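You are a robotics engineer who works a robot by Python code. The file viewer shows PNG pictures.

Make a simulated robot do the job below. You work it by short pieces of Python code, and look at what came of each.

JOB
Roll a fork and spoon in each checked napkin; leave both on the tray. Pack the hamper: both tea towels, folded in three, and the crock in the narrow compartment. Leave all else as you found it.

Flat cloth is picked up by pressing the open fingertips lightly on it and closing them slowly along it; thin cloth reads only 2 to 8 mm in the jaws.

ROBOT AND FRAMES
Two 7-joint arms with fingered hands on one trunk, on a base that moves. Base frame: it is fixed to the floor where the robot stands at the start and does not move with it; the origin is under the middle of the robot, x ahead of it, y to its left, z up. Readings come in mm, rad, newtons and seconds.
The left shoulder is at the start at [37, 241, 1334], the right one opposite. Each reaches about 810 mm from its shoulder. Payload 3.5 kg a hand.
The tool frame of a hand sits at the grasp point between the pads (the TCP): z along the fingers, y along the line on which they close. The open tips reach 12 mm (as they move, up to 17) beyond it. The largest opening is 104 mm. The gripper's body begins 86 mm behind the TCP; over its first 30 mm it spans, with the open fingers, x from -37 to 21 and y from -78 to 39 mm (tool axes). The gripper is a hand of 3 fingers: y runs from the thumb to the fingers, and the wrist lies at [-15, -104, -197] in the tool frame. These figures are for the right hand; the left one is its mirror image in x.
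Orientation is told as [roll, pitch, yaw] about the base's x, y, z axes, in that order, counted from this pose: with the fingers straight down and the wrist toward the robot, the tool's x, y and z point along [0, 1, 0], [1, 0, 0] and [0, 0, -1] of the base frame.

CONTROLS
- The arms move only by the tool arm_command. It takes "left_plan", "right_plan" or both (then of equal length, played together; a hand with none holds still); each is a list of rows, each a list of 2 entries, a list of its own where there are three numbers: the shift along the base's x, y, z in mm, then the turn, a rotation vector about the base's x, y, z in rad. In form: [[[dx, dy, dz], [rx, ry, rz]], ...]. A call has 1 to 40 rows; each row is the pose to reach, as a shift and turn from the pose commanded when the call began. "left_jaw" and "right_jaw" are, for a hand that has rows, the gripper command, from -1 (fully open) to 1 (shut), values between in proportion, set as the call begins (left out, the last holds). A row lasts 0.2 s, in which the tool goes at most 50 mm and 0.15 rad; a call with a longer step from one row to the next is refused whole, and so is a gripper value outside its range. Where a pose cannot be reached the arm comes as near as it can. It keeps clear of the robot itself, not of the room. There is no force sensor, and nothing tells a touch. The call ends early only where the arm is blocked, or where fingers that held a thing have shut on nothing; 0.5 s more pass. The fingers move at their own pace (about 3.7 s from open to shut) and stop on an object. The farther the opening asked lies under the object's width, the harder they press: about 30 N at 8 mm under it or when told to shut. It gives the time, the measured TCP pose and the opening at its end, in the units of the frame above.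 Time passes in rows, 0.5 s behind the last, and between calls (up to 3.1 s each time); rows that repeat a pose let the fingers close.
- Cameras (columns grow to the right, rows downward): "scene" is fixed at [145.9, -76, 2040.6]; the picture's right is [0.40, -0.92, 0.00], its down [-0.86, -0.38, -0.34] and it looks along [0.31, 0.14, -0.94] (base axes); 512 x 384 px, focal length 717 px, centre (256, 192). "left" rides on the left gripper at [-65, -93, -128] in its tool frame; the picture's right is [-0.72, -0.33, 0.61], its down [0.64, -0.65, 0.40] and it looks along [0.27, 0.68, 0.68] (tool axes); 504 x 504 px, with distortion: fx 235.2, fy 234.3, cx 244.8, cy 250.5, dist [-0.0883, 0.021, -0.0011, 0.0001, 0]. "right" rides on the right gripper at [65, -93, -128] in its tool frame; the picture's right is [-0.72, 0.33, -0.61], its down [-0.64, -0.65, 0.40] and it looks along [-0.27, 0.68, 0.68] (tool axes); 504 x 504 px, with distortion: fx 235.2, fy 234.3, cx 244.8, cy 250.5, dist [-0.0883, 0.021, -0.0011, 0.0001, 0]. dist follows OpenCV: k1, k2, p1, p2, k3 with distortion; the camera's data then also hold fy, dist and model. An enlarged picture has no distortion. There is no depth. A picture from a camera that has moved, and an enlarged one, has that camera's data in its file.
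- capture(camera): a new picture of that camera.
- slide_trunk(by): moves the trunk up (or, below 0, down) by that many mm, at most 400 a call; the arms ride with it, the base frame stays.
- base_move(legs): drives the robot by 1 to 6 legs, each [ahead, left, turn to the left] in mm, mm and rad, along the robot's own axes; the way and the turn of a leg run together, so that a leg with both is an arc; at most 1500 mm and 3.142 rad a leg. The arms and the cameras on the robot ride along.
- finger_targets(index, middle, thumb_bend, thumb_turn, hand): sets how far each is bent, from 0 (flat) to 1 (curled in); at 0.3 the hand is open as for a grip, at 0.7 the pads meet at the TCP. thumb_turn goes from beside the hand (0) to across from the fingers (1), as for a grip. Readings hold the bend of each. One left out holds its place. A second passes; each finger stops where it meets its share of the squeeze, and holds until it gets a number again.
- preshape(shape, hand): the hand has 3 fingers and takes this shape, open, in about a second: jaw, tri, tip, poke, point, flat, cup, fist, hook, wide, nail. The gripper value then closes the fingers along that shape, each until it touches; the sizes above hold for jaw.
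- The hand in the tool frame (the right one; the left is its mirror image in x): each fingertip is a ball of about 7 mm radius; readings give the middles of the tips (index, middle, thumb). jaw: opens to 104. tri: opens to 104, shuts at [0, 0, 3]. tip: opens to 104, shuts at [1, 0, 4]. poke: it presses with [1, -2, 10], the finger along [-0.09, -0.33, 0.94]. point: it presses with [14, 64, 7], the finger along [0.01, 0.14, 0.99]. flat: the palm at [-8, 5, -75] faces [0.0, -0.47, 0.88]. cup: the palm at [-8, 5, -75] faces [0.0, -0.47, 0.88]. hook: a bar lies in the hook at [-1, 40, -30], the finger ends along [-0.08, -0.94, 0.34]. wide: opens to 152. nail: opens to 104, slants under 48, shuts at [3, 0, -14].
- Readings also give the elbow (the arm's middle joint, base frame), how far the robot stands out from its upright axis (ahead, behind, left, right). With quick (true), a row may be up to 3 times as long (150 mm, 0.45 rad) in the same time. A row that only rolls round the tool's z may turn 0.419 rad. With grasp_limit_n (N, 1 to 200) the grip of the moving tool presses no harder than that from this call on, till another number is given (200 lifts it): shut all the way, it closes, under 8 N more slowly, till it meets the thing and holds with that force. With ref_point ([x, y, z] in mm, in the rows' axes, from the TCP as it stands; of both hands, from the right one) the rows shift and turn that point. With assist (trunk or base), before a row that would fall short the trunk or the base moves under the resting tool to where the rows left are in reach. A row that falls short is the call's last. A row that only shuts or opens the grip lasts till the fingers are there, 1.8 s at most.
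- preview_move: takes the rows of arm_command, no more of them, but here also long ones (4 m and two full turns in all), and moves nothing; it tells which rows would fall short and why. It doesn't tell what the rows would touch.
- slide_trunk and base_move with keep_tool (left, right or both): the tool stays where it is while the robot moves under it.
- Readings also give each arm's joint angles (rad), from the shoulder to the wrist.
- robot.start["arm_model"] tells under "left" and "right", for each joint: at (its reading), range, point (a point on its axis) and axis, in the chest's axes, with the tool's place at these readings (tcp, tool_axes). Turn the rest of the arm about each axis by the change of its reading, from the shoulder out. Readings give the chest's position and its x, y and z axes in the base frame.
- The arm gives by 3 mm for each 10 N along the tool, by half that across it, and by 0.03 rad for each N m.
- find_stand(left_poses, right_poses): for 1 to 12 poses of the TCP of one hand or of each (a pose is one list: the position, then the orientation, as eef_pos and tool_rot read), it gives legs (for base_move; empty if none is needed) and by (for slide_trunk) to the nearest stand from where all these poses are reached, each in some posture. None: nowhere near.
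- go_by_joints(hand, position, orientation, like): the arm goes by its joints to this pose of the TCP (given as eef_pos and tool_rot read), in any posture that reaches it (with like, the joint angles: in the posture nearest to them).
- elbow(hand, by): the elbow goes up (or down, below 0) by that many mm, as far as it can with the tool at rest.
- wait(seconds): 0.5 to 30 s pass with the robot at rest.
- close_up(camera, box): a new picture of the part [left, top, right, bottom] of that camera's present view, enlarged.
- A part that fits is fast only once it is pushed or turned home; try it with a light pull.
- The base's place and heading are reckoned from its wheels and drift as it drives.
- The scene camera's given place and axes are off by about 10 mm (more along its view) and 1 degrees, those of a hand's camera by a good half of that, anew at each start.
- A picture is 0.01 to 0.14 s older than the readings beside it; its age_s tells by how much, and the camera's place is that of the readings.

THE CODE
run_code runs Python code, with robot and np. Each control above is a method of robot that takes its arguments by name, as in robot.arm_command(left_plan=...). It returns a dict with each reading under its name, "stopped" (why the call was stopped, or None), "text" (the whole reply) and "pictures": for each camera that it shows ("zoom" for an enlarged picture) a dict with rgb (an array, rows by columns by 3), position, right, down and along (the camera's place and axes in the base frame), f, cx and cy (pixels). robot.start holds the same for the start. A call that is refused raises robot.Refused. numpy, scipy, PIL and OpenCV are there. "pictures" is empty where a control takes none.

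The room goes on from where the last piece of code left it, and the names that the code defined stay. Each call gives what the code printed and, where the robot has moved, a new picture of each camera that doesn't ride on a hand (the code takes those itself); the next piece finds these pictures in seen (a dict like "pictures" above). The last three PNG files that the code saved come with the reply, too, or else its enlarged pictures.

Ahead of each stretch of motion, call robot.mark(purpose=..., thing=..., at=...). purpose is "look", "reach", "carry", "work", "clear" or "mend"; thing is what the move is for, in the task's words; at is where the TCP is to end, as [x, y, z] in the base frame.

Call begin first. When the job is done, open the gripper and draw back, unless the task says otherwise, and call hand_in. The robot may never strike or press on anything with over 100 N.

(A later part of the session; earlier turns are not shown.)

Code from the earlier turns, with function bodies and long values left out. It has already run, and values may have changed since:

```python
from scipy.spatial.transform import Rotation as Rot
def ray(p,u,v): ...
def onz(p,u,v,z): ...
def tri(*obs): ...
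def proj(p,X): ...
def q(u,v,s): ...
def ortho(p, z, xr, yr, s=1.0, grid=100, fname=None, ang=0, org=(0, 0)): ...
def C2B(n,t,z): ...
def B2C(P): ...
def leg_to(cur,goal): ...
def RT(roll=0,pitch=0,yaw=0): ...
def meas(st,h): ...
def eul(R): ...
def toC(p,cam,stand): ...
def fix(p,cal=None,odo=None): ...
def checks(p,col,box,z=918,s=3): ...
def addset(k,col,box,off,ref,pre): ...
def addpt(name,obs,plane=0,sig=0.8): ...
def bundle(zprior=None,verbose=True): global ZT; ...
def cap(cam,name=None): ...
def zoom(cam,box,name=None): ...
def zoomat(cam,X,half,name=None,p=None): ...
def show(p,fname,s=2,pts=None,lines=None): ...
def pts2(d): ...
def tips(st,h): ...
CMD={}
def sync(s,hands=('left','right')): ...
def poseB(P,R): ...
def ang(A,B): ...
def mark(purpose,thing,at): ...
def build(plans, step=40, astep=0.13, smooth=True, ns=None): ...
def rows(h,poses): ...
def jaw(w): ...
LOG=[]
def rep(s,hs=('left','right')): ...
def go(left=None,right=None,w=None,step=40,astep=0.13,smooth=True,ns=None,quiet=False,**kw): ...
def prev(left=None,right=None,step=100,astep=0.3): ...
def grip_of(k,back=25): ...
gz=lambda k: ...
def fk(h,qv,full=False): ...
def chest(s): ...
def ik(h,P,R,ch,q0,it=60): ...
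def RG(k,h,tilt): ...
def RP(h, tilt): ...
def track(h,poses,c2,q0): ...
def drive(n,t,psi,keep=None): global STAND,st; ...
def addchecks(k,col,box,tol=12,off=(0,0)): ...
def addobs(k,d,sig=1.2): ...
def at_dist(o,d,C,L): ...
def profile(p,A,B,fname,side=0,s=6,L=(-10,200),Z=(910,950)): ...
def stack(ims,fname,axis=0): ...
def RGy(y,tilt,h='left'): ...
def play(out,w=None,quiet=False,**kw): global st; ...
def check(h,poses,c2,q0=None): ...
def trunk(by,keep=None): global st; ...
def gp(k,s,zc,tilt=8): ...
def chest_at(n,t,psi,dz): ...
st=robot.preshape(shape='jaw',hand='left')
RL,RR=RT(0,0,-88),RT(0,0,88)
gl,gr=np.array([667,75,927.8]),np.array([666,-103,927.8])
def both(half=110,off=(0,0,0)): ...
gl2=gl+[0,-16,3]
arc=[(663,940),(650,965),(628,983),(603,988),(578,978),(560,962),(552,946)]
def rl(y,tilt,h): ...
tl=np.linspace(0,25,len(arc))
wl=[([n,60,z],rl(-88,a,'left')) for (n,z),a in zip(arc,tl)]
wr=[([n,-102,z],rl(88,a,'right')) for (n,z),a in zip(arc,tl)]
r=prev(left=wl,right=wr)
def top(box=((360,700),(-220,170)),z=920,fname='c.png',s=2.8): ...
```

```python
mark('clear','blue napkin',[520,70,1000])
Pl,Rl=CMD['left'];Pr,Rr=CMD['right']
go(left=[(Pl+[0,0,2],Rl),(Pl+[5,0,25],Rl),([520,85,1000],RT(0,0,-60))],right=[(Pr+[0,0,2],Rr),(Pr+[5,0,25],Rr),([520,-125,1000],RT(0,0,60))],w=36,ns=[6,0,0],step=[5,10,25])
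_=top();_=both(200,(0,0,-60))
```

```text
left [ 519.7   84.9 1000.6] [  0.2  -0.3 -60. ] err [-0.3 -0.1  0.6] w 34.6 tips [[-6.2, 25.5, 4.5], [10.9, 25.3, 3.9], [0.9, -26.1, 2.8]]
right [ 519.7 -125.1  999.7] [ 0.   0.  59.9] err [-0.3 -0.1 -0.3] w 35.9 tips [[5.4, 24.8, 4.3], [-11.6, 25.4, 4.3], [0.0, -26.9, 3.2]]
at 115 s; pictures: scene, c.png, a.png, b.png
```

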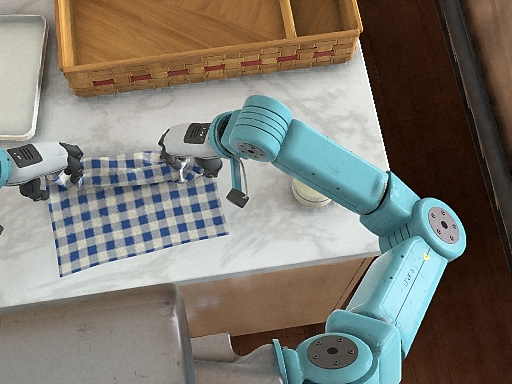

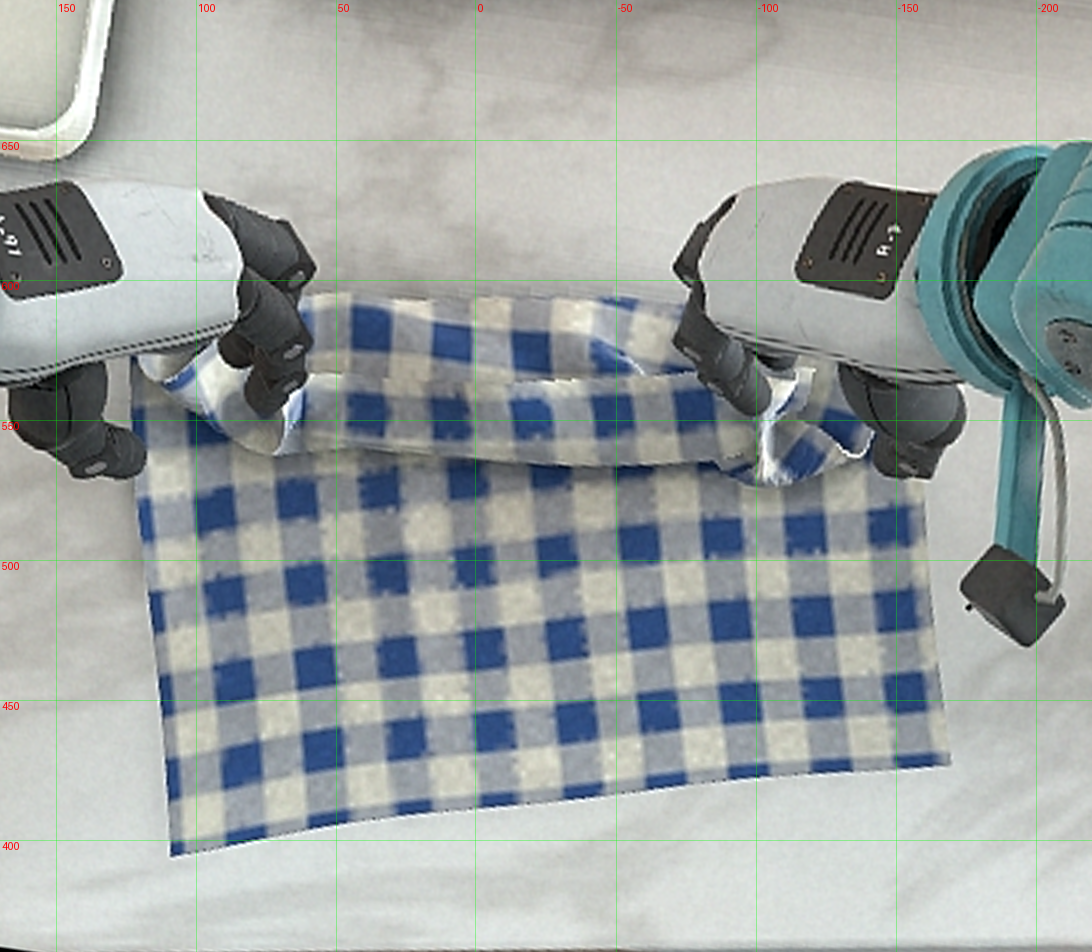

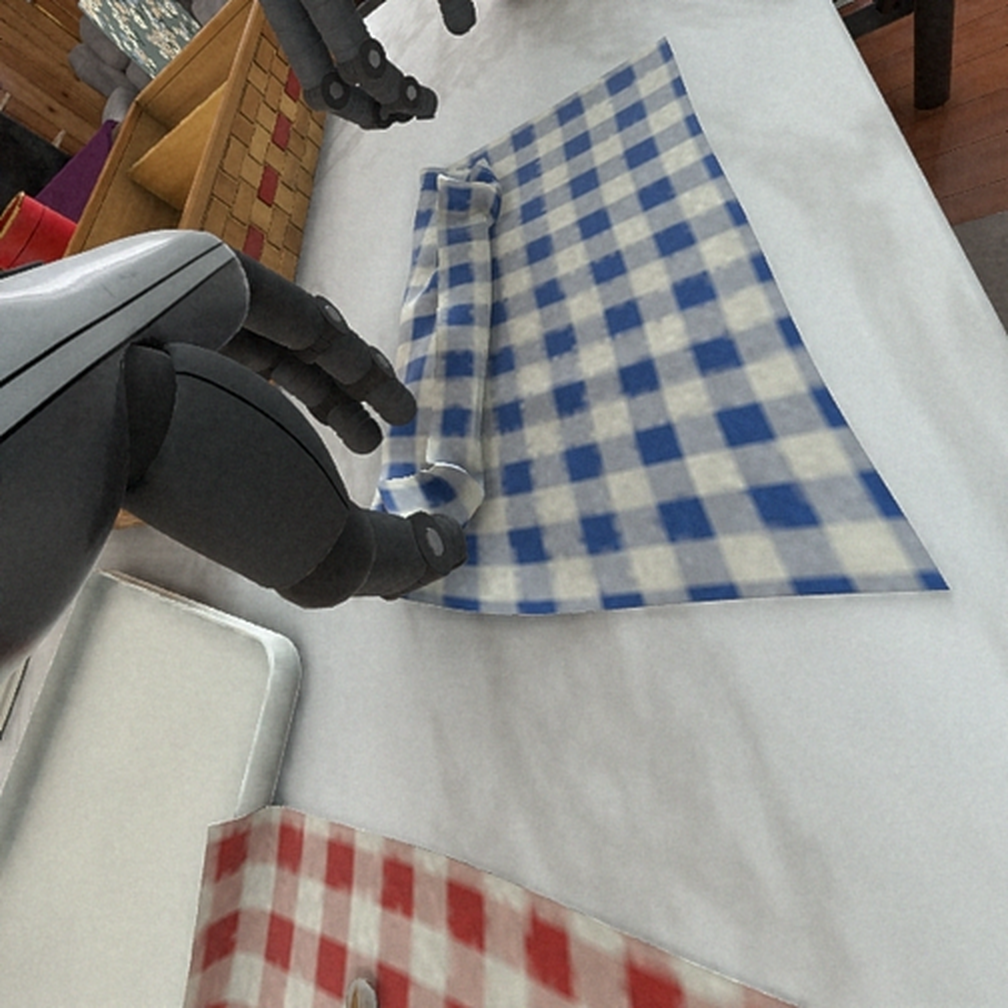

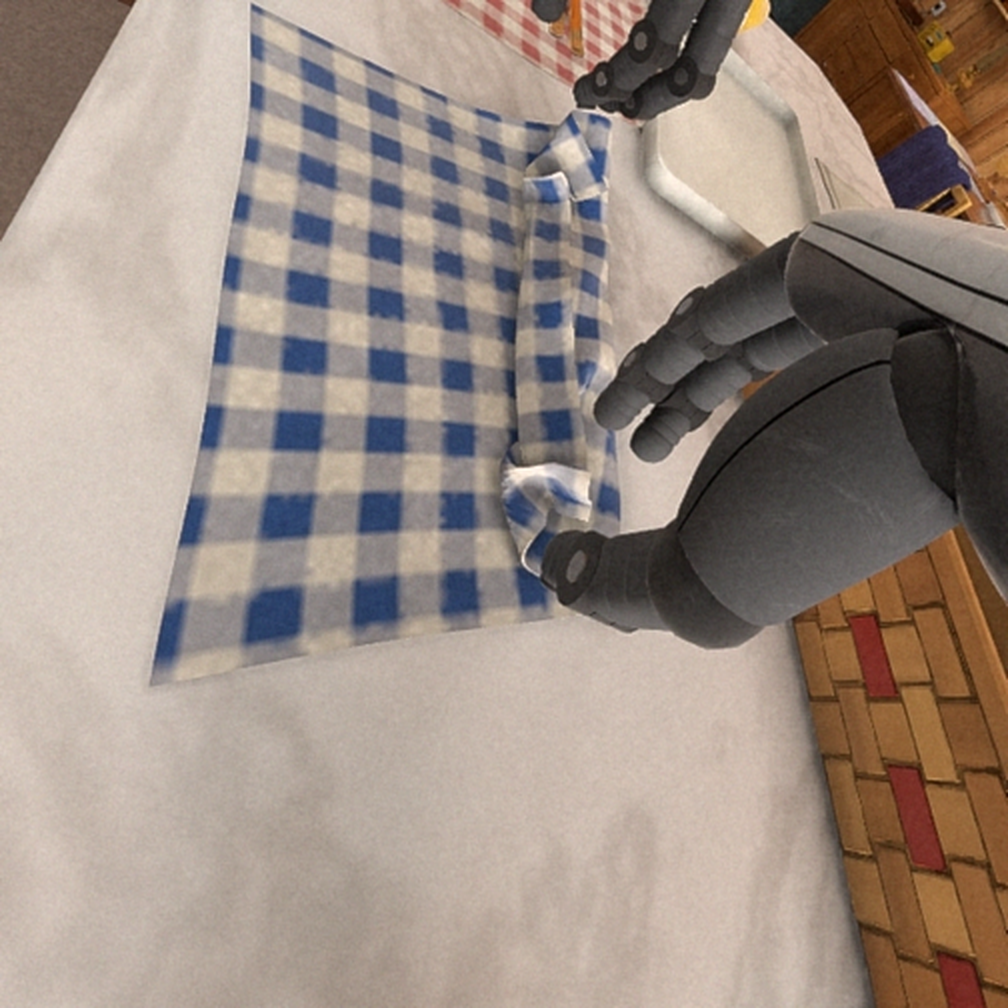

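```python
ch=chest(st)
def RY(th,yaw=0,lean=0): return Rot.from_euler('y',th,degrees=True).as_matrix()@Rot.from_euler('x',lean,degrees=True).as_matrix()@RT(0,0,yaw)
pL,pR=np.array([424,68,926.]),np.array([444,-127,923.5])
path=[(415,945,0),(380,985,10),(365,1015,20),(400,1040,28),(450,1055,36),(500,1040,44),(540,1005,52),(562,965,58),(568,950,60)]
wl=[(pL+[-8,0,30],RY(0,5)),(pL,RY(0,5))]+[([n,68,z],RY(a)) for n,z,a in path]
wr=[(pR+[-8,0,30],RY(0,5)),(pR,RY(0,5))]+[([n+8,-127,z],RY(a)) for n,z,a in path]
print(check('left',wl,ch));print(check('right',wr,ch))
r=prev(left=wl,right=wr)
```

```text
[(0, 2.5, -2.0, 939), (0, 2.4, -1.9, 935), (0, 2.5, -2.0, 936), (10, 2.5, -2.0, 1138), (0, 2.5, -2.0, 1155), (0, 2.3, -2.0, 1161), (0, 2.0, -2.0, 1174), (0, 1.6, -2.0, 1167), (0, 1.2, -2.0, 1156), (0, 0.8, -2.0, 1146), (0, 0.5, -2.0, 1149)]
[(9, 2.5, -1.9, 1022), (0, 2.5, -1.8, 1015), (12, 2.5, -2.0, 1025), (21, 2.5, -2.0, 1121), (10, 2.5, -2.0, 1146), (0, 2.3, -2.0, 1162), (0, 2.0, -2.0, 1169), (0, 1.6, -2.0, 1170), (0, 1.2, -2.0, 1158), (0, 0.8, -2.0, 1149), (0, 0.6, -1.9, 1151)]
14 rows: left hand would fall short: row 7 (row 7: joint 4 at its end (1 is at the shoulder); short by 28.0 mm and 0.087 rad; another posture of the arm reaches the last pose; with assist the robot looks for a place from which the rows are in reach)
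right hand would fall short: row 4, 6, 7, 8 (row 4: joint 4 at its end (1 is at the shoulder); short by 7.0 mm and 0.052 rad; another posture of the arm reaches the last pose; with assist the robot looks for a place from which the rows are in reach)
left fingertips at the last pose, as now bent (base frame): [[450.0, 366.0, 926.0], [441.0, 381.0, 926.0], [426.0, 358.0, 971.0]]
right fingertips at the last pose, as now bent (base frame): [[556.0, 217.0, 926.0], [566.0, 203.0, 926.0], [539.0, 198.0, 972.0]]
at 115 s; pictures: scene
```

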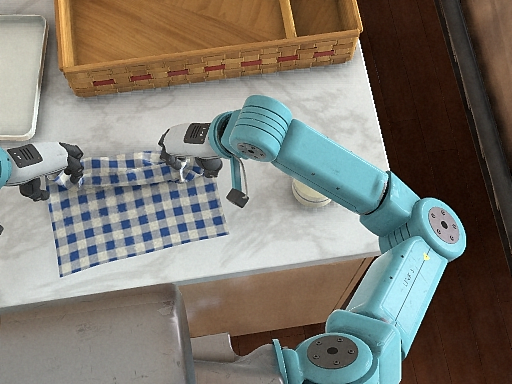

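```python
path=[(420,938,10),(390,945,22),(366,955,30),(378,1000,33),(410,1035,37),(460,1052,42),(510,1040,47),(550,1005,52),(575,968,55),(582,950,55)]
wl=[(pL+[0,0,25],RY(0,5)),(pL,RY(0,5))]+[([n,68,z],RY(a)) for n,z,a in path]
wr=[(pR+[0,0,25],RY(0,5)),(pR,RY(0,5))]+[([n+15,-127,z],RY(a)) for n,z,a in path]
for dz in [-95,-50,-20,20]:
    c2=chest_at(88.2,-9.7,0.4,dz)
    print(dz,[x[0] for x in check('left',wl,c2)],[x[0] for x in check('right',wr,c2)],[x[3] for x in check('right',wr,c2)])
```

```text
-95 [0, 0, 0, 0, 0, 0, 0, 0, 0, 0, 0, 0] [2, 0, 0, 0, 0, 0, 0, 0, 0, 0, 0, 0] [1026, 1018, 1027, 1061, 1078, 1122, 1152, 1171, 1176, 1162, 1155, 1157]
-50 [0, 0, 0, 0, 0, 0, 0, 0, 0, 0, 0, 2] [0, 0, 0, 0, 0, 0, 0, 0, 0, 0, 0, 4] [1059, 1052, 1059, 1062, 1075, 1121, 1158, 1178, 1182, 1174, 1198, 1214]
-20 [0, 0, 0, 0, 0, 0, 0, 0, 0, 0, 3, 14] [0, 0, 0, 0, 0, 0, 0, 0, 0, 0, 4, 16] [1082, 1076, 1082, 1085, 1086, 1121, 1158, 1185, 1189, 1192, 1238, 1215]
20 [0, 0, 0, 0, 0, 0, 0, 0, 0, 0, 16, 25] [0, 0, 0, 0, 0, 0, 0, 0, 0, 0, 18, 28] [1112, 1106, 1112, 1116, 1117, 1131, 1161, 1188, 1197, 1224, 1244, 1265]
at 115 s; pictures: none, as the robot has not moved
```

```python
r=prev(left=wl,right=wr,step=50,astep=0.15)
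mark('reach','blue napkin',pL)
pL[2]=925.8;pR[2]=923.3
go(left=[(pL+[8,0,30],RY(0,0)),(pL+[0,0,8],RY(0,5)),(pL,RY(0,5))],right=[(pR+[8,0,30],RY(0,10)),(pR+[0,0,8],RY(0,5)),(pR,RY(0,5))],w=24,step=[30,14,4])
print(B2C(np.array(st['left_elbow'])),B2C(np.array(st['right_elbow'])))
_=both(120)
```

```text
24 rows: every row is in reach
left fingertips at the last pose, as now bent (base frame): [[463.0, 375.0, 927.0], [454.0, 389.0, 927.0], [436.0, 365.0, 970.0]]
right fingertips at the last pose, as now bent (base frame): [[576.0, 230.0, 927.0], [585.0, 216.0, 927.0], [555.0, 209.0, 970.0]]
left [424.   68.2 926.5] [ 0.1 -0.4  4.8] err [0.  0.2 0.7] w 25.7 tips [[-6.9, 19.2, 4.4], [11.2, 19.1, 3.1], [-0.7, -19.6, 2.9]]
right [ 443.9 -126.3  925.6] [ 0.1 -0.1  5.1] err [-0.1  0.7  2.3] w 24.6 tips [[6.1, 18.8, 3.0], [-11.3, 19.6, 4.0], [0.1, -19.7, 3.3]]
[ 361.142  344.96  1067.   ] [ 277.733 -398.564 1009.   ]
at 118 s; pictures: scene, a.png, b.png
```

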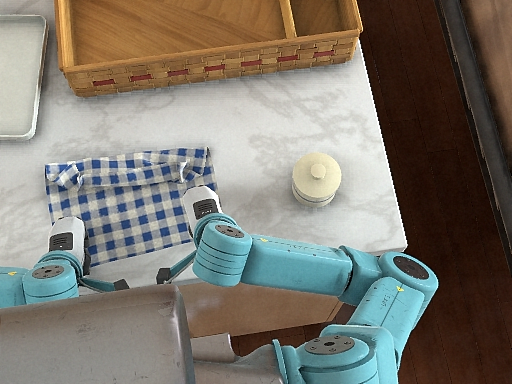

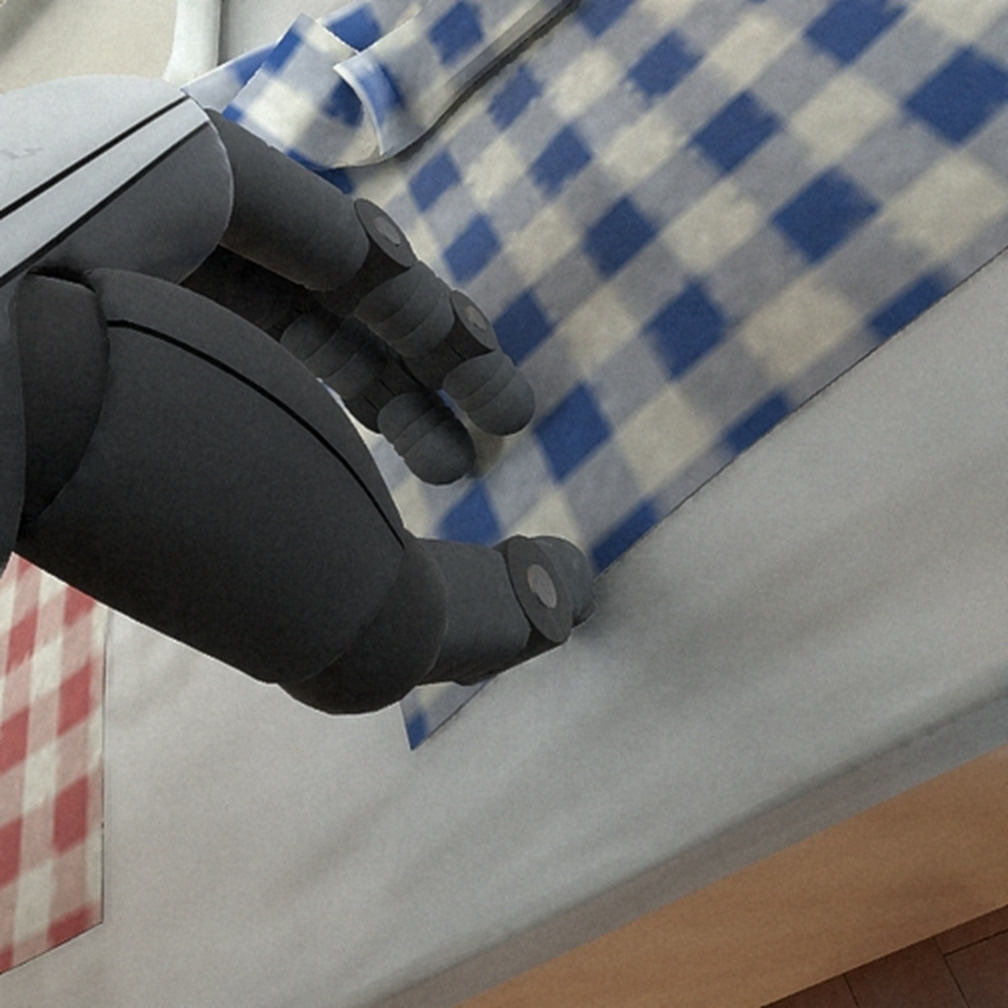

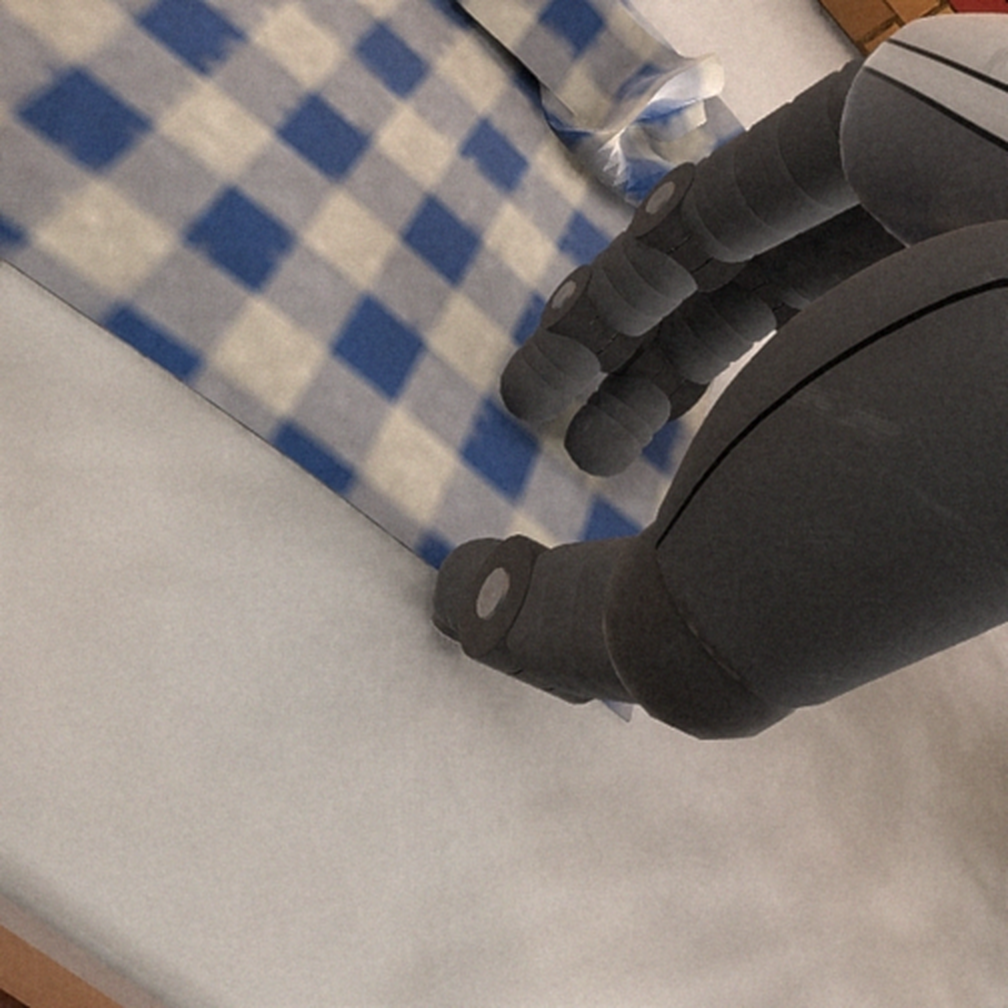

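```python
go(left=[(pL,RY(0,5))],right=[(pR,RY(0,5))],ns=[7],w=0,grasp_limit_n=7.5,smooth=False)
mark('work','blue napkin',[582,68,950])
go(left=[([420,68,940],RY(10,2))],right=[([438,-127,940],RY(10,2))],step=6)
_=both(120)
```

```text
left [422.9  67.8 927. ] [ 0.1 -0.2  4.7] err [-1.1 -0.2  1.2] w 0.0 tips [[-6.3, 2.9, 3.3], [11.1, -0.1, 4.1], [-0.3, -8.6, 3.6]]
right [ 443.4 -125.5  926.5] [ 0.3 -0.2  5.1] err [-0.6  1.5  3.2] w 0.0 tips [[6.2, 0.4, 2.6], [-10.7, -1.2, 3.8], [-1.1, -7.4, 5.1]]
left [419.5  68.6 940.6] [0.2 9.9 2. ] err [-0.5  0.6  0.6] w 0.0 tips [[-6.3, 2.9, 3.3], [11.1, -0.1, 4.1], [-0.1, -8.5, 3.0]]
right [ 437.5 -126.7  940.3] [0.4 9.9 2. ] err [-0.5  0.3  0.3] w 0.0 tips [[5.9, 3.3, 4.2], [-11.8, 3.1, 4.3], [-0.1, -6.3, 4.3]]
at 124 s; pictures: scene, a.png, b.png
```

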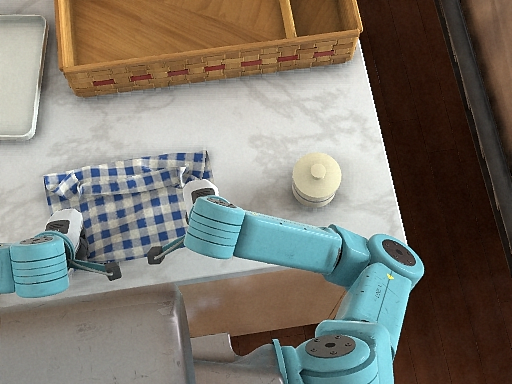

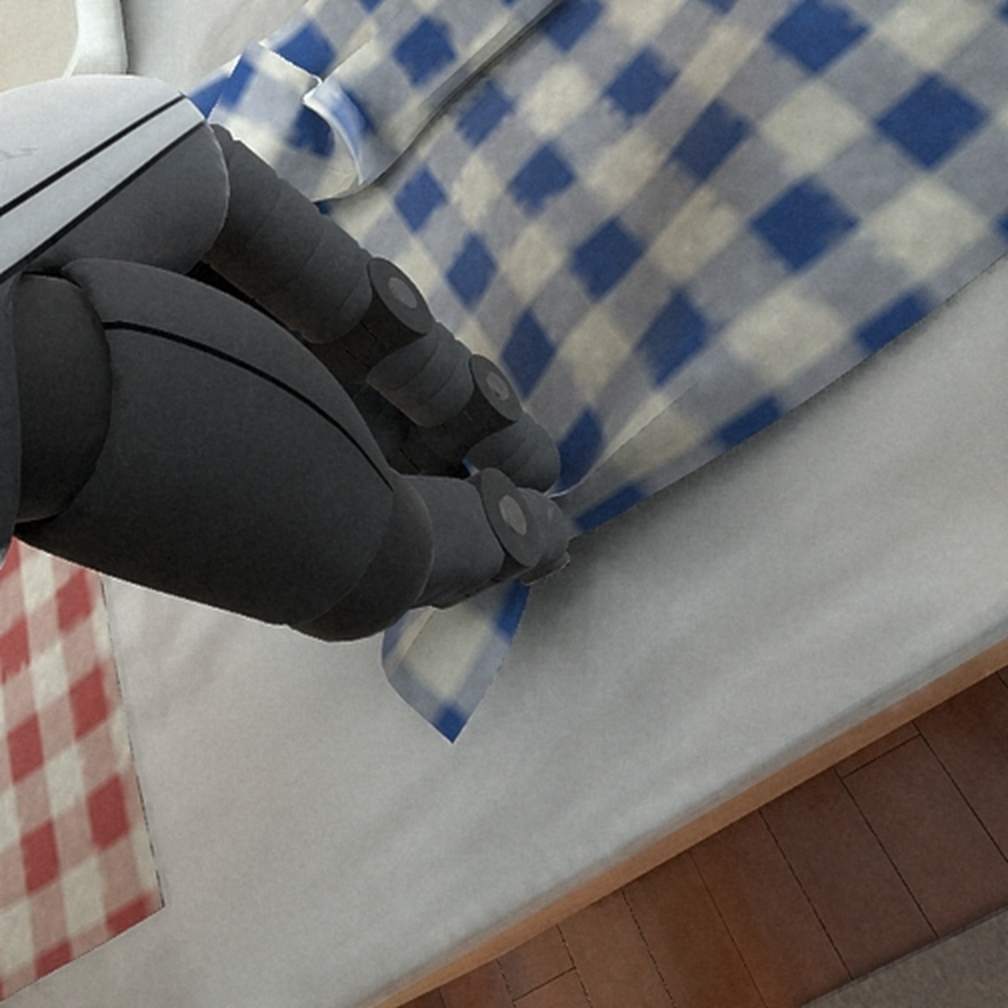

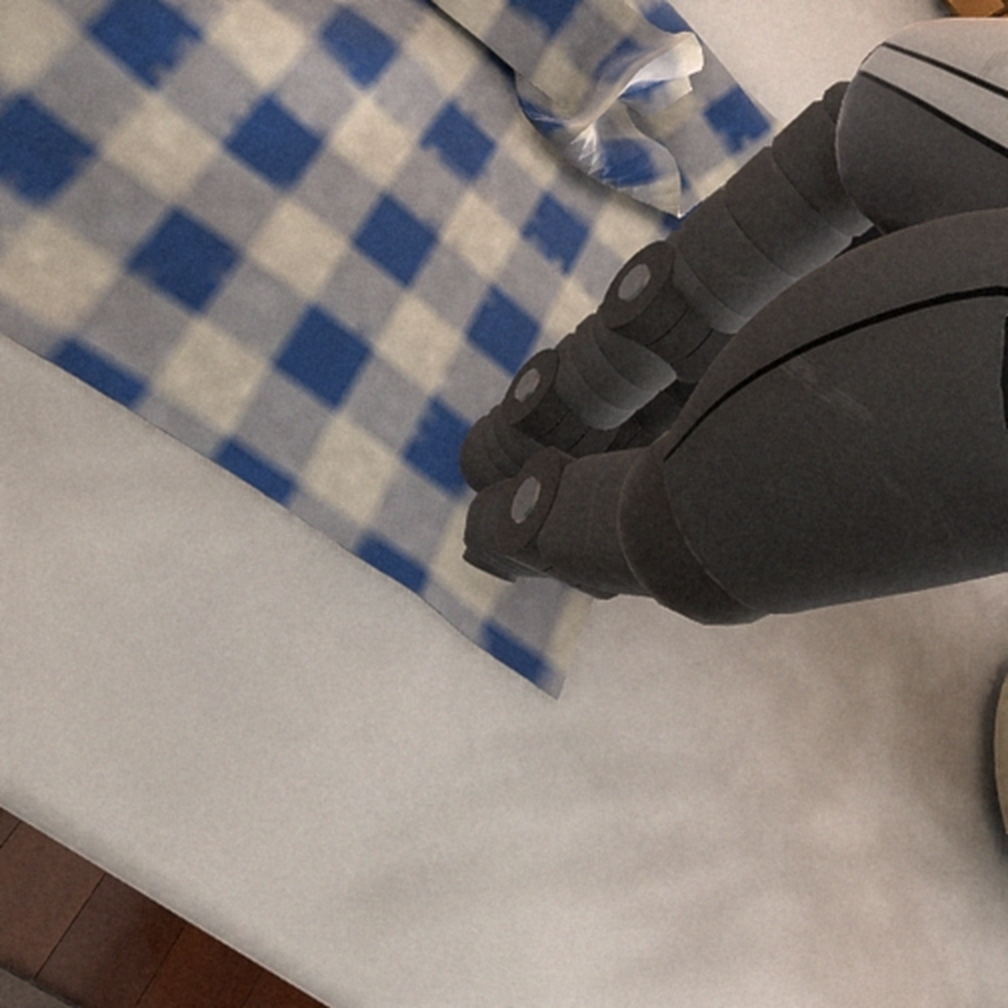

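```python
p=zoomat('right',CMD['right'][0],120)
ed=[onz(p,*q(u,v,2),917) for u,v in [(10,338),(230,475),(420,600),(557,698)]];print(ed)
e=np.interp(-127,[x[1] for x in ed[::-1]],[x[0] for x in ed[::-1]])
pR=np.array([e+7+21,-127,923.3]);print(pR)
mark('mend','blue napkin',pR)
go(right=[(pR+[0,0,10],RY(2.5,4)),(pR,RY(2.5,4))],w=28,ns=[4,2],step=[10,5])
go(right=[(pR+[6,0,0],RY(2.5,4)),(pR+[6,0,0],RY(2.5,4))],ns=[5,2],w=0,grasp_limit_n=7.5,smooth=False)
go(right=[(pR+[0,0,16],RY(10,2))],step=6)
_=both(120)
```

```text
[array([413.189, -51.563, 917.   ]), array([417.383, -91.4  , 917.   ]), array([ 420.682, -132.314,  917.   ]), array([ 422.22 , -166.645,  917.   ])]
[ 448.253 -127.     923.3  ]
right [ 449.1 -127.   926.4] [0.2 2.1 4.1] err [0.8 0.  3.1] w 27.3 tips [[6.1, 20.2, 3.7], [-11.4, 19.8, 4.2], [-0.4, -21.8, 3.6]]
right [ 454.3 -126.8  926. ] [0.2 2.5 4.3] err [0.1 0.2 2.7] w 0.0 tips [[6.0, 3.7, 3.9], [-10.5, -0.2, 4.2], [1.0, -4.5, 4.1]]
right [ 448.1 -127.6  939.7] [0.2 9.9 2.1] err [-0.2 -0.6  0.4] w 0.0 tips [[6.0, 3.7, 3.9], [-10.5, 2.0, 4.3], [0.3, -6.4, 4.0]]
at 133 s; pictures: scene, a.png, b.png
```

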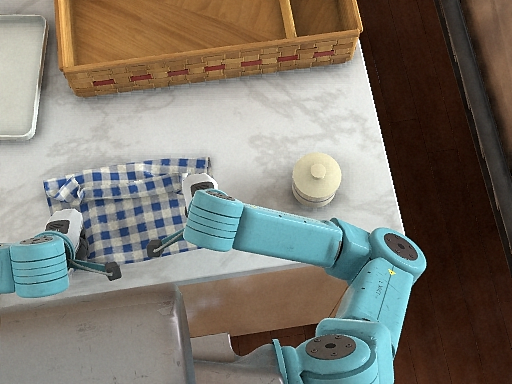

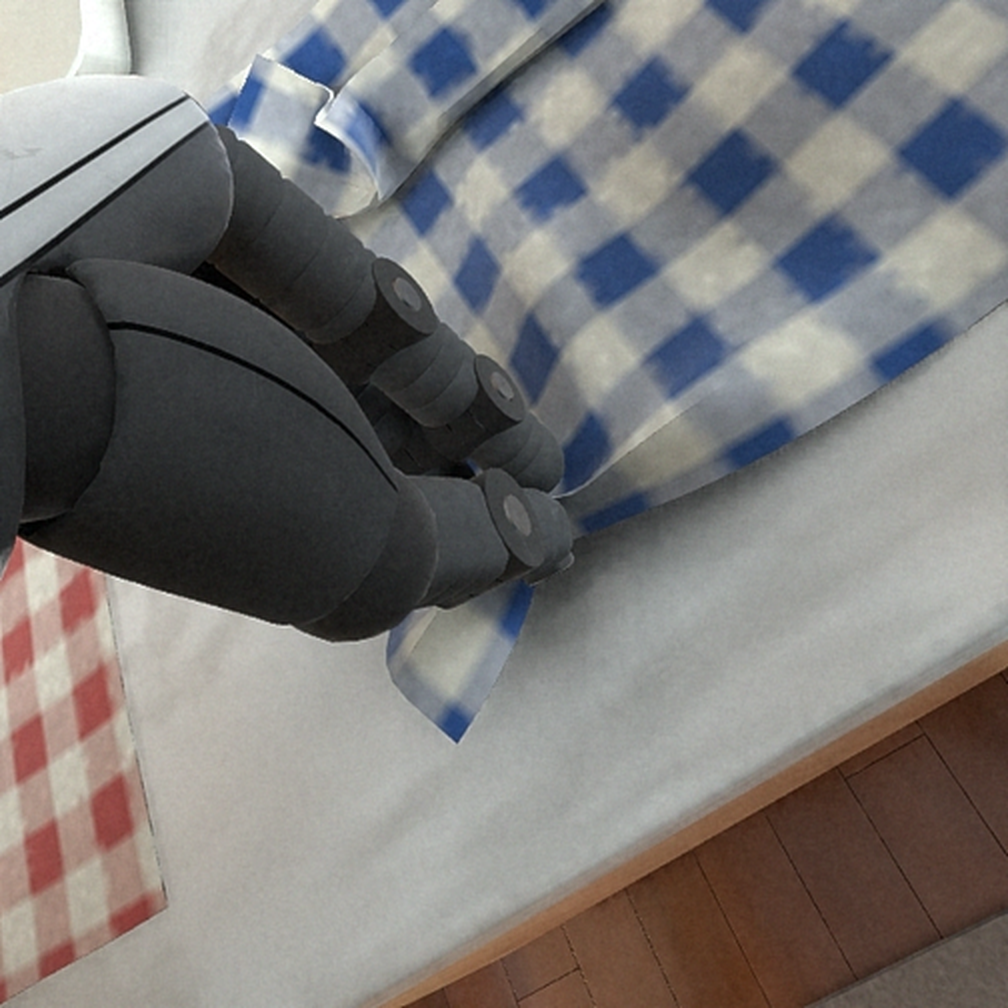

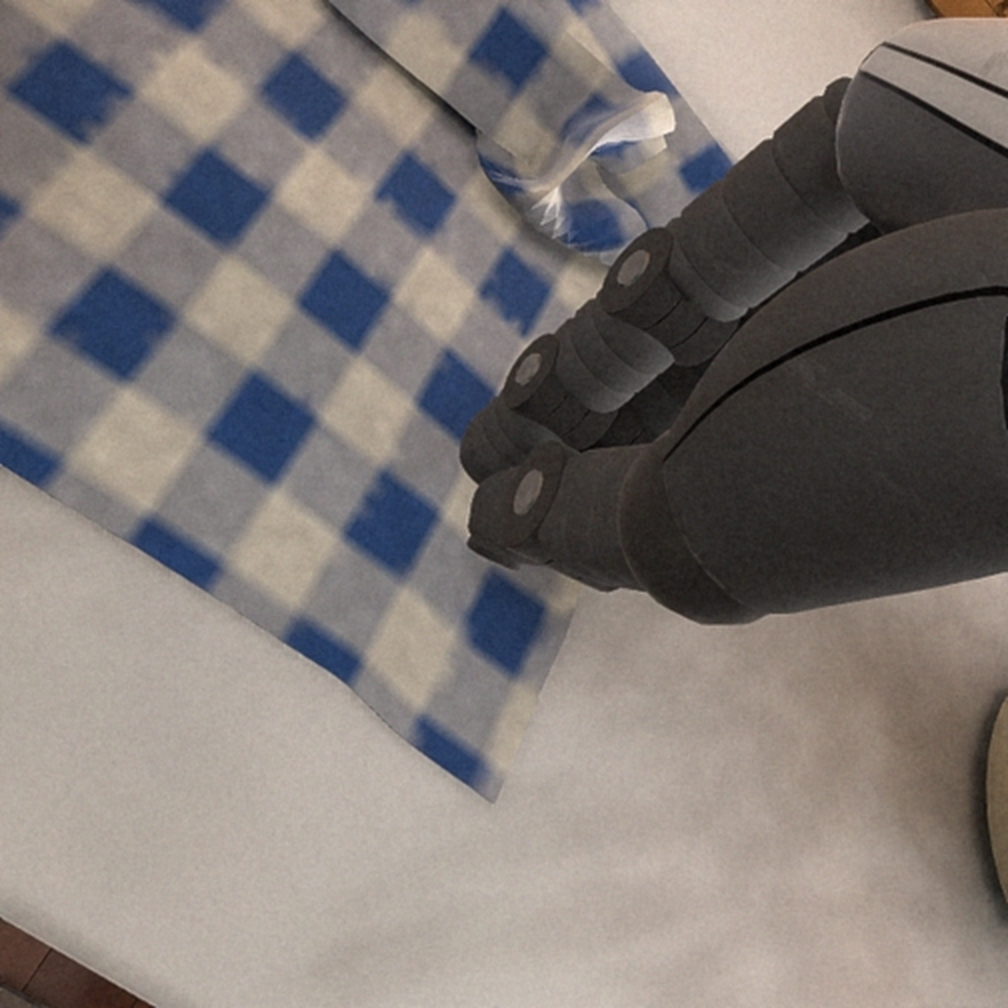

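```python
p=zoomat('right',CMD['right'][0],120)
ed=[onz(p,*q(u,v,2),917) for u,v in [(10,470),(200,580),(355,690),(495,800)]];print(ed)
e=np.interp(-127,[x[1] for x in ed[::-1]],[x[0] for x in ed[::-1]])
pR=np.array([e+8+23,-127,921.8]);print(pR)
mark('mend','blue napkin',pR)
Rq=RY(0.9,4)
go(right=[(pR+[0,0,11],Rq),(pR,Rq)],w=33,ns=[4,2],step=[10,6])
go(right=[(pR+[4,0,0],Rq),(pR+[4,0,0],Rq)],ns=[5,3],w=0,grasp_limit_n=10,smooth=False)
_=both(120)
```

```text
[array([408.18 , -65.644, 917.   ]), array([411.621, -98.396, 917.   ]), array([ 412.275, -130.753,  917.   ]), array([ 411.537, -164.19 ,  917.   ])]
[ 443.199 -127.     921.8  ]
right [ 443.6 -127.1  925.3] [0.3 0.3 3.9] err [ 0.4 -0.1  3.5] w 33.5 tips [[5.8, 23.5, 3.8], [-10.6, 23.2, 3.1], [-0.1, -24.2, 3.2]]
right [ 446.3 -126.2  926.3] [0.3 0.7 4.1] err [-0.9  0.8  4.5] w 0.0 tips [[7.2, 1.8, 3.7], [-11.2, 1.4, 4.7], [-0.5, -9.2, 3.6]]
at 139 s; pictures: scene, a.png, b.png
```

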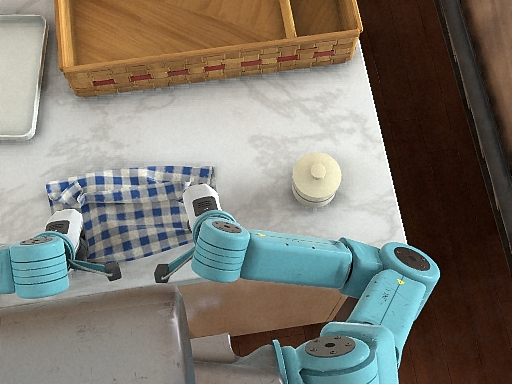

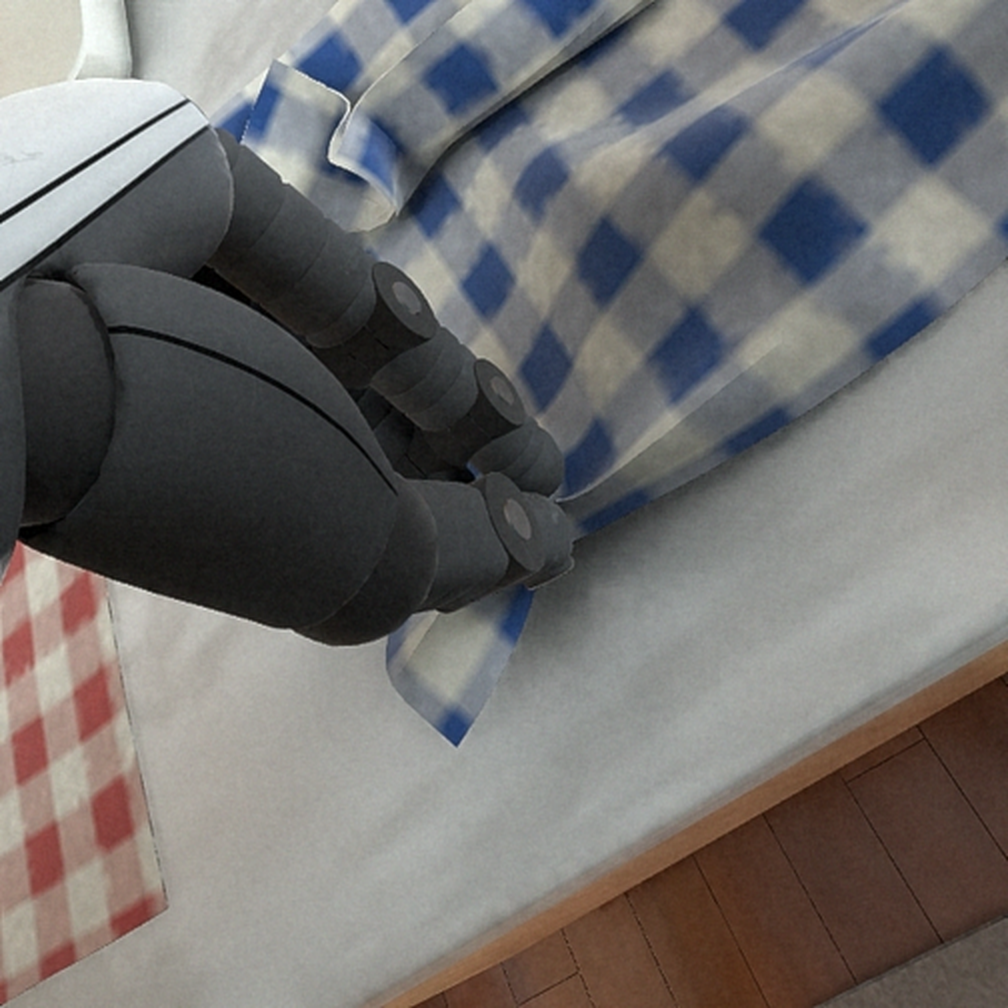

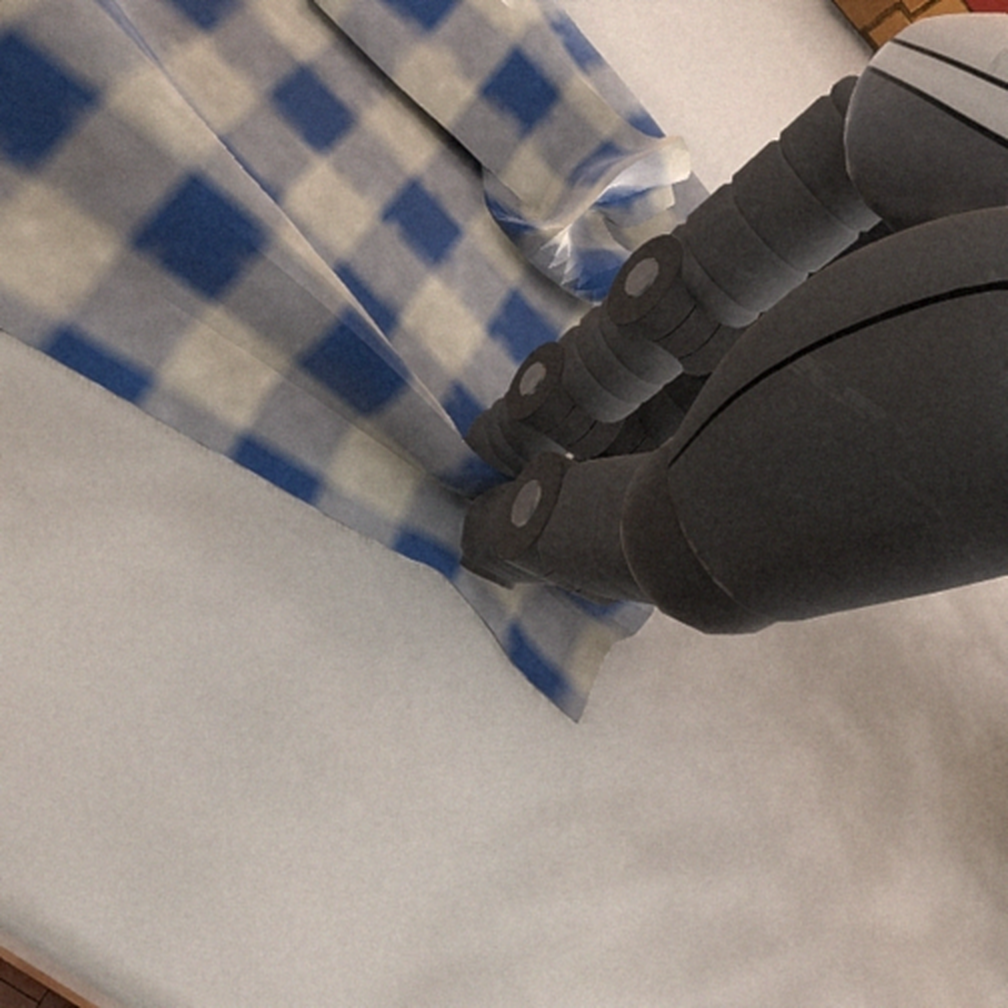

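```python
mark('work','blue napkin',[582,68,950])
go(left=[([415,68,941],RY(12,1)),([395,68,946],RY(22)),([372,68,953],RY(30))],right=[([438,-127,940],RY(12,1)),([420,-127,946],RY(22)),([397,-127,953],RY(30))],step=12,astep=0.1)
_=top(((340,640),(-220,170)));_=both(220,(70,0,-20))
```

```text
left [371.9  67.9 953.3] [-0.1 29.8  0. ] err [-0.1 -0.1  0.3] w 0.0 tips [[-6.3, 2.9, 3.3], [11.1, -0.1, 4.1], [-0.1, -8.5, 3.0]]
right [ 397.  -127.4  952.9] [-0.2 29.8 -0.1] err [-0.  -0.4 -0.1] w 0.0 tips [[7.2, 1.8, 3.7], [-11.2, 1.4, 4.7], [-0.5, -9.2, 3.6]]
at 141 s; pictures: scene, c.png, a.png, b.png
```

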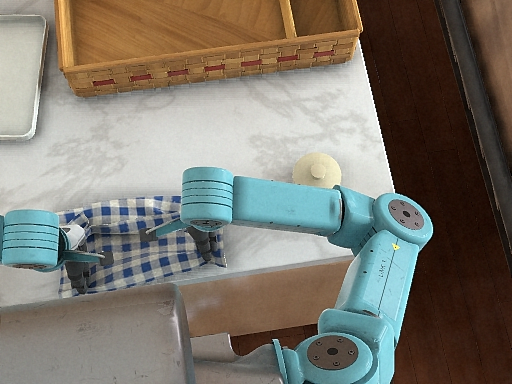

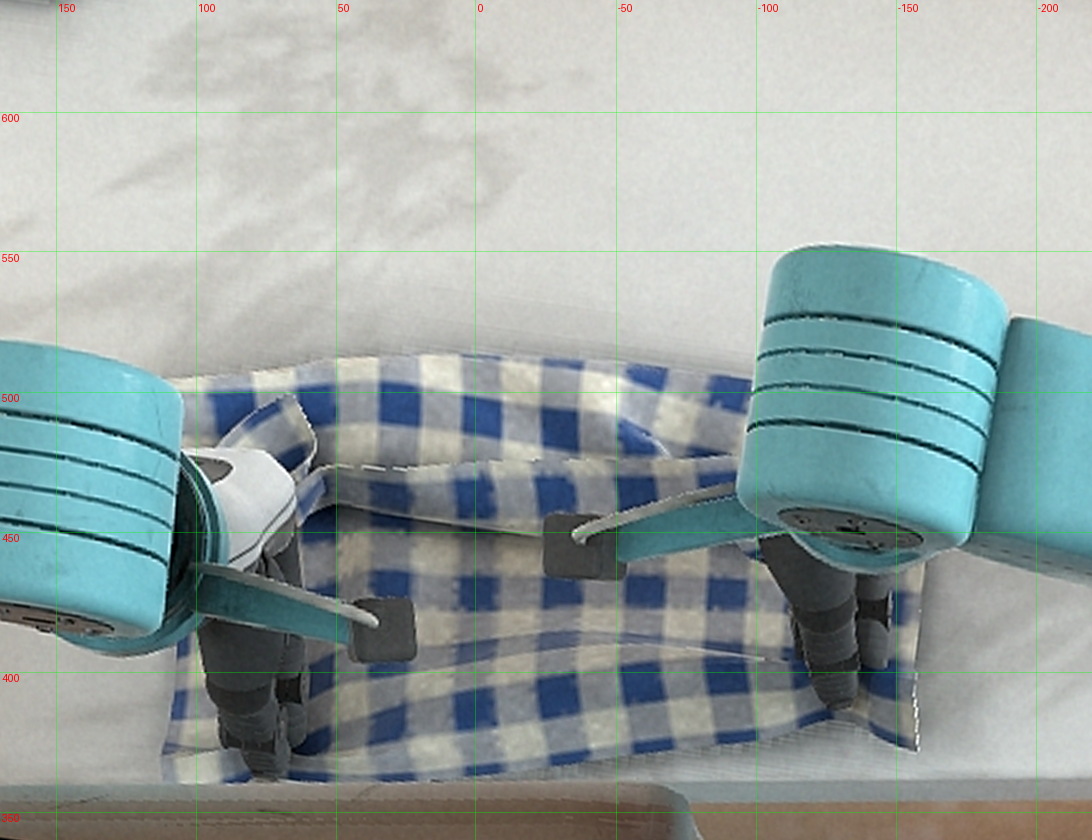

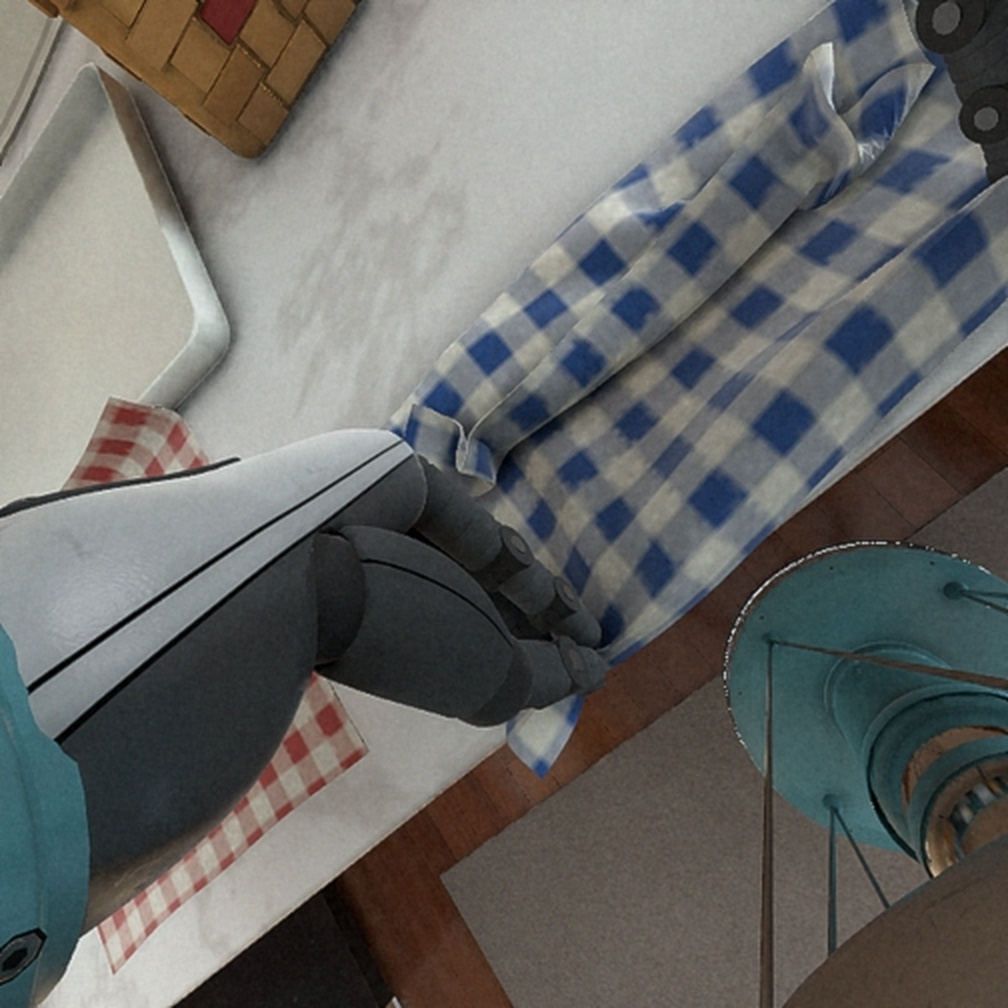

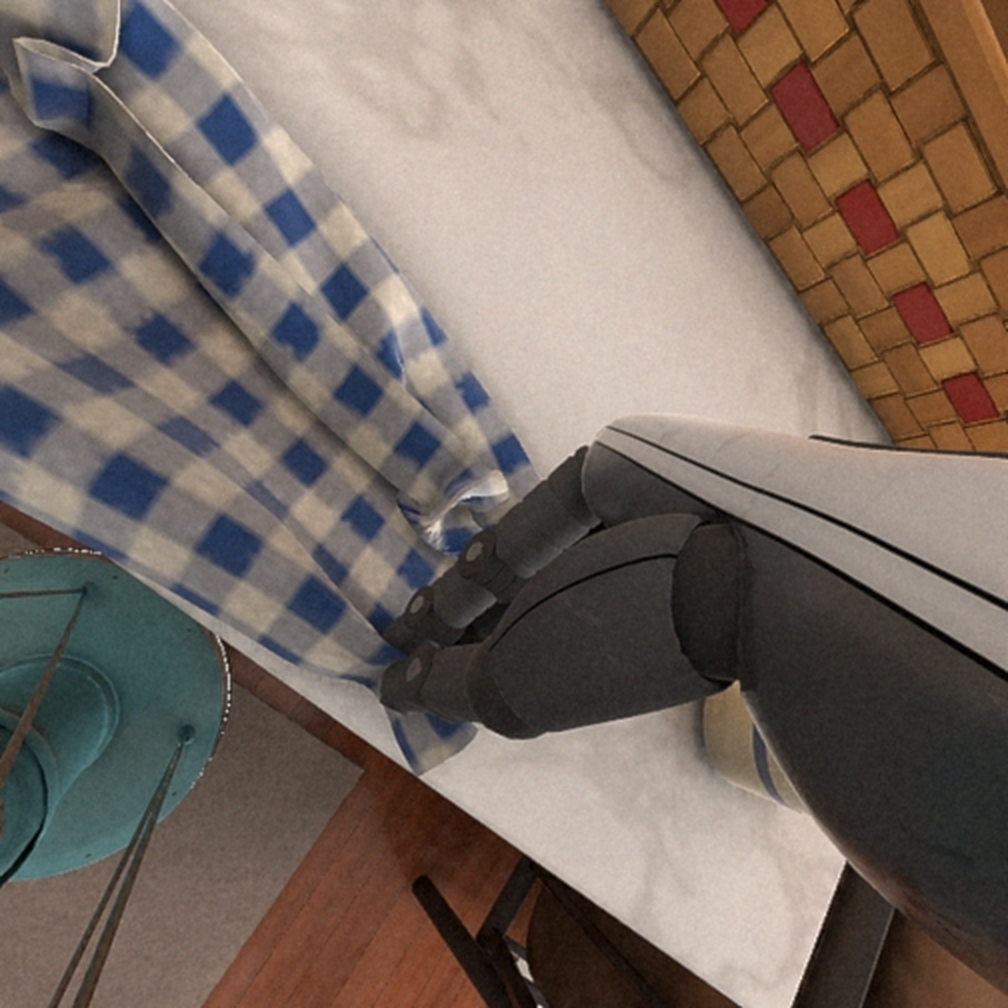

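```python
lp=[(388,974,33),(412,1002,37),(442,1018,41),(474,1023,45),(504,1016,49),(530,998,53),(547,974,57),(553,952,60)]
rp=[(408,970,33),(428,992,37),(454,1006,41),(482,1010,45),(510,1004,49),(536,990,53),(555,970,57),(562,950,60)]
wl=[([n,68,z],RY(a)) for n,z,a in lp];wr=[([n,-127,z],RY(a)) for n,z,a in rp]
r=prev(left=wl,right=wr,step=50,astep=0.15)
if 'short' not in r['text']:
    go(left=wl,right=wr,step=18)
    _=top(((400,660),(-220,170)));_=both(180,(-20,0,-10))
```

```text
8 rows: every row is in reach
left fingertips at the last pose, as now bent (base frame): [[428.0, 352.0, 947.0], [417.0, 366.0, 950.0], [420.0, 355.0, 958.0]]
right fingertips at the last pose, as now bent (base frame): [[535.0, 204.0, 946.0], [543.0, 188.0, 947.0], [534.0, 195.0, 956.0]]
left [553.1  68.5 951.8] [-0.4 59.9 -0.3] err [ 0.1  0.5 -0.2] w 0.0 tips [[-6.3, 2.9, 3.3], [11.1, -0.1, 4.1], [-0.1, -8.5, 3.0]]
right [ 562.2 -126.7  950. ] [-0.2 60.1 -0.4] err [0.2 0.3 0. ] w 0.0 tips [[7.2, 1.8, 3.7], [-11.2, 1.4, 4.7], [-0.5, -9.2, 3.6]]
at 145 s; pictures: scene, c.png, a.png, b.png
```

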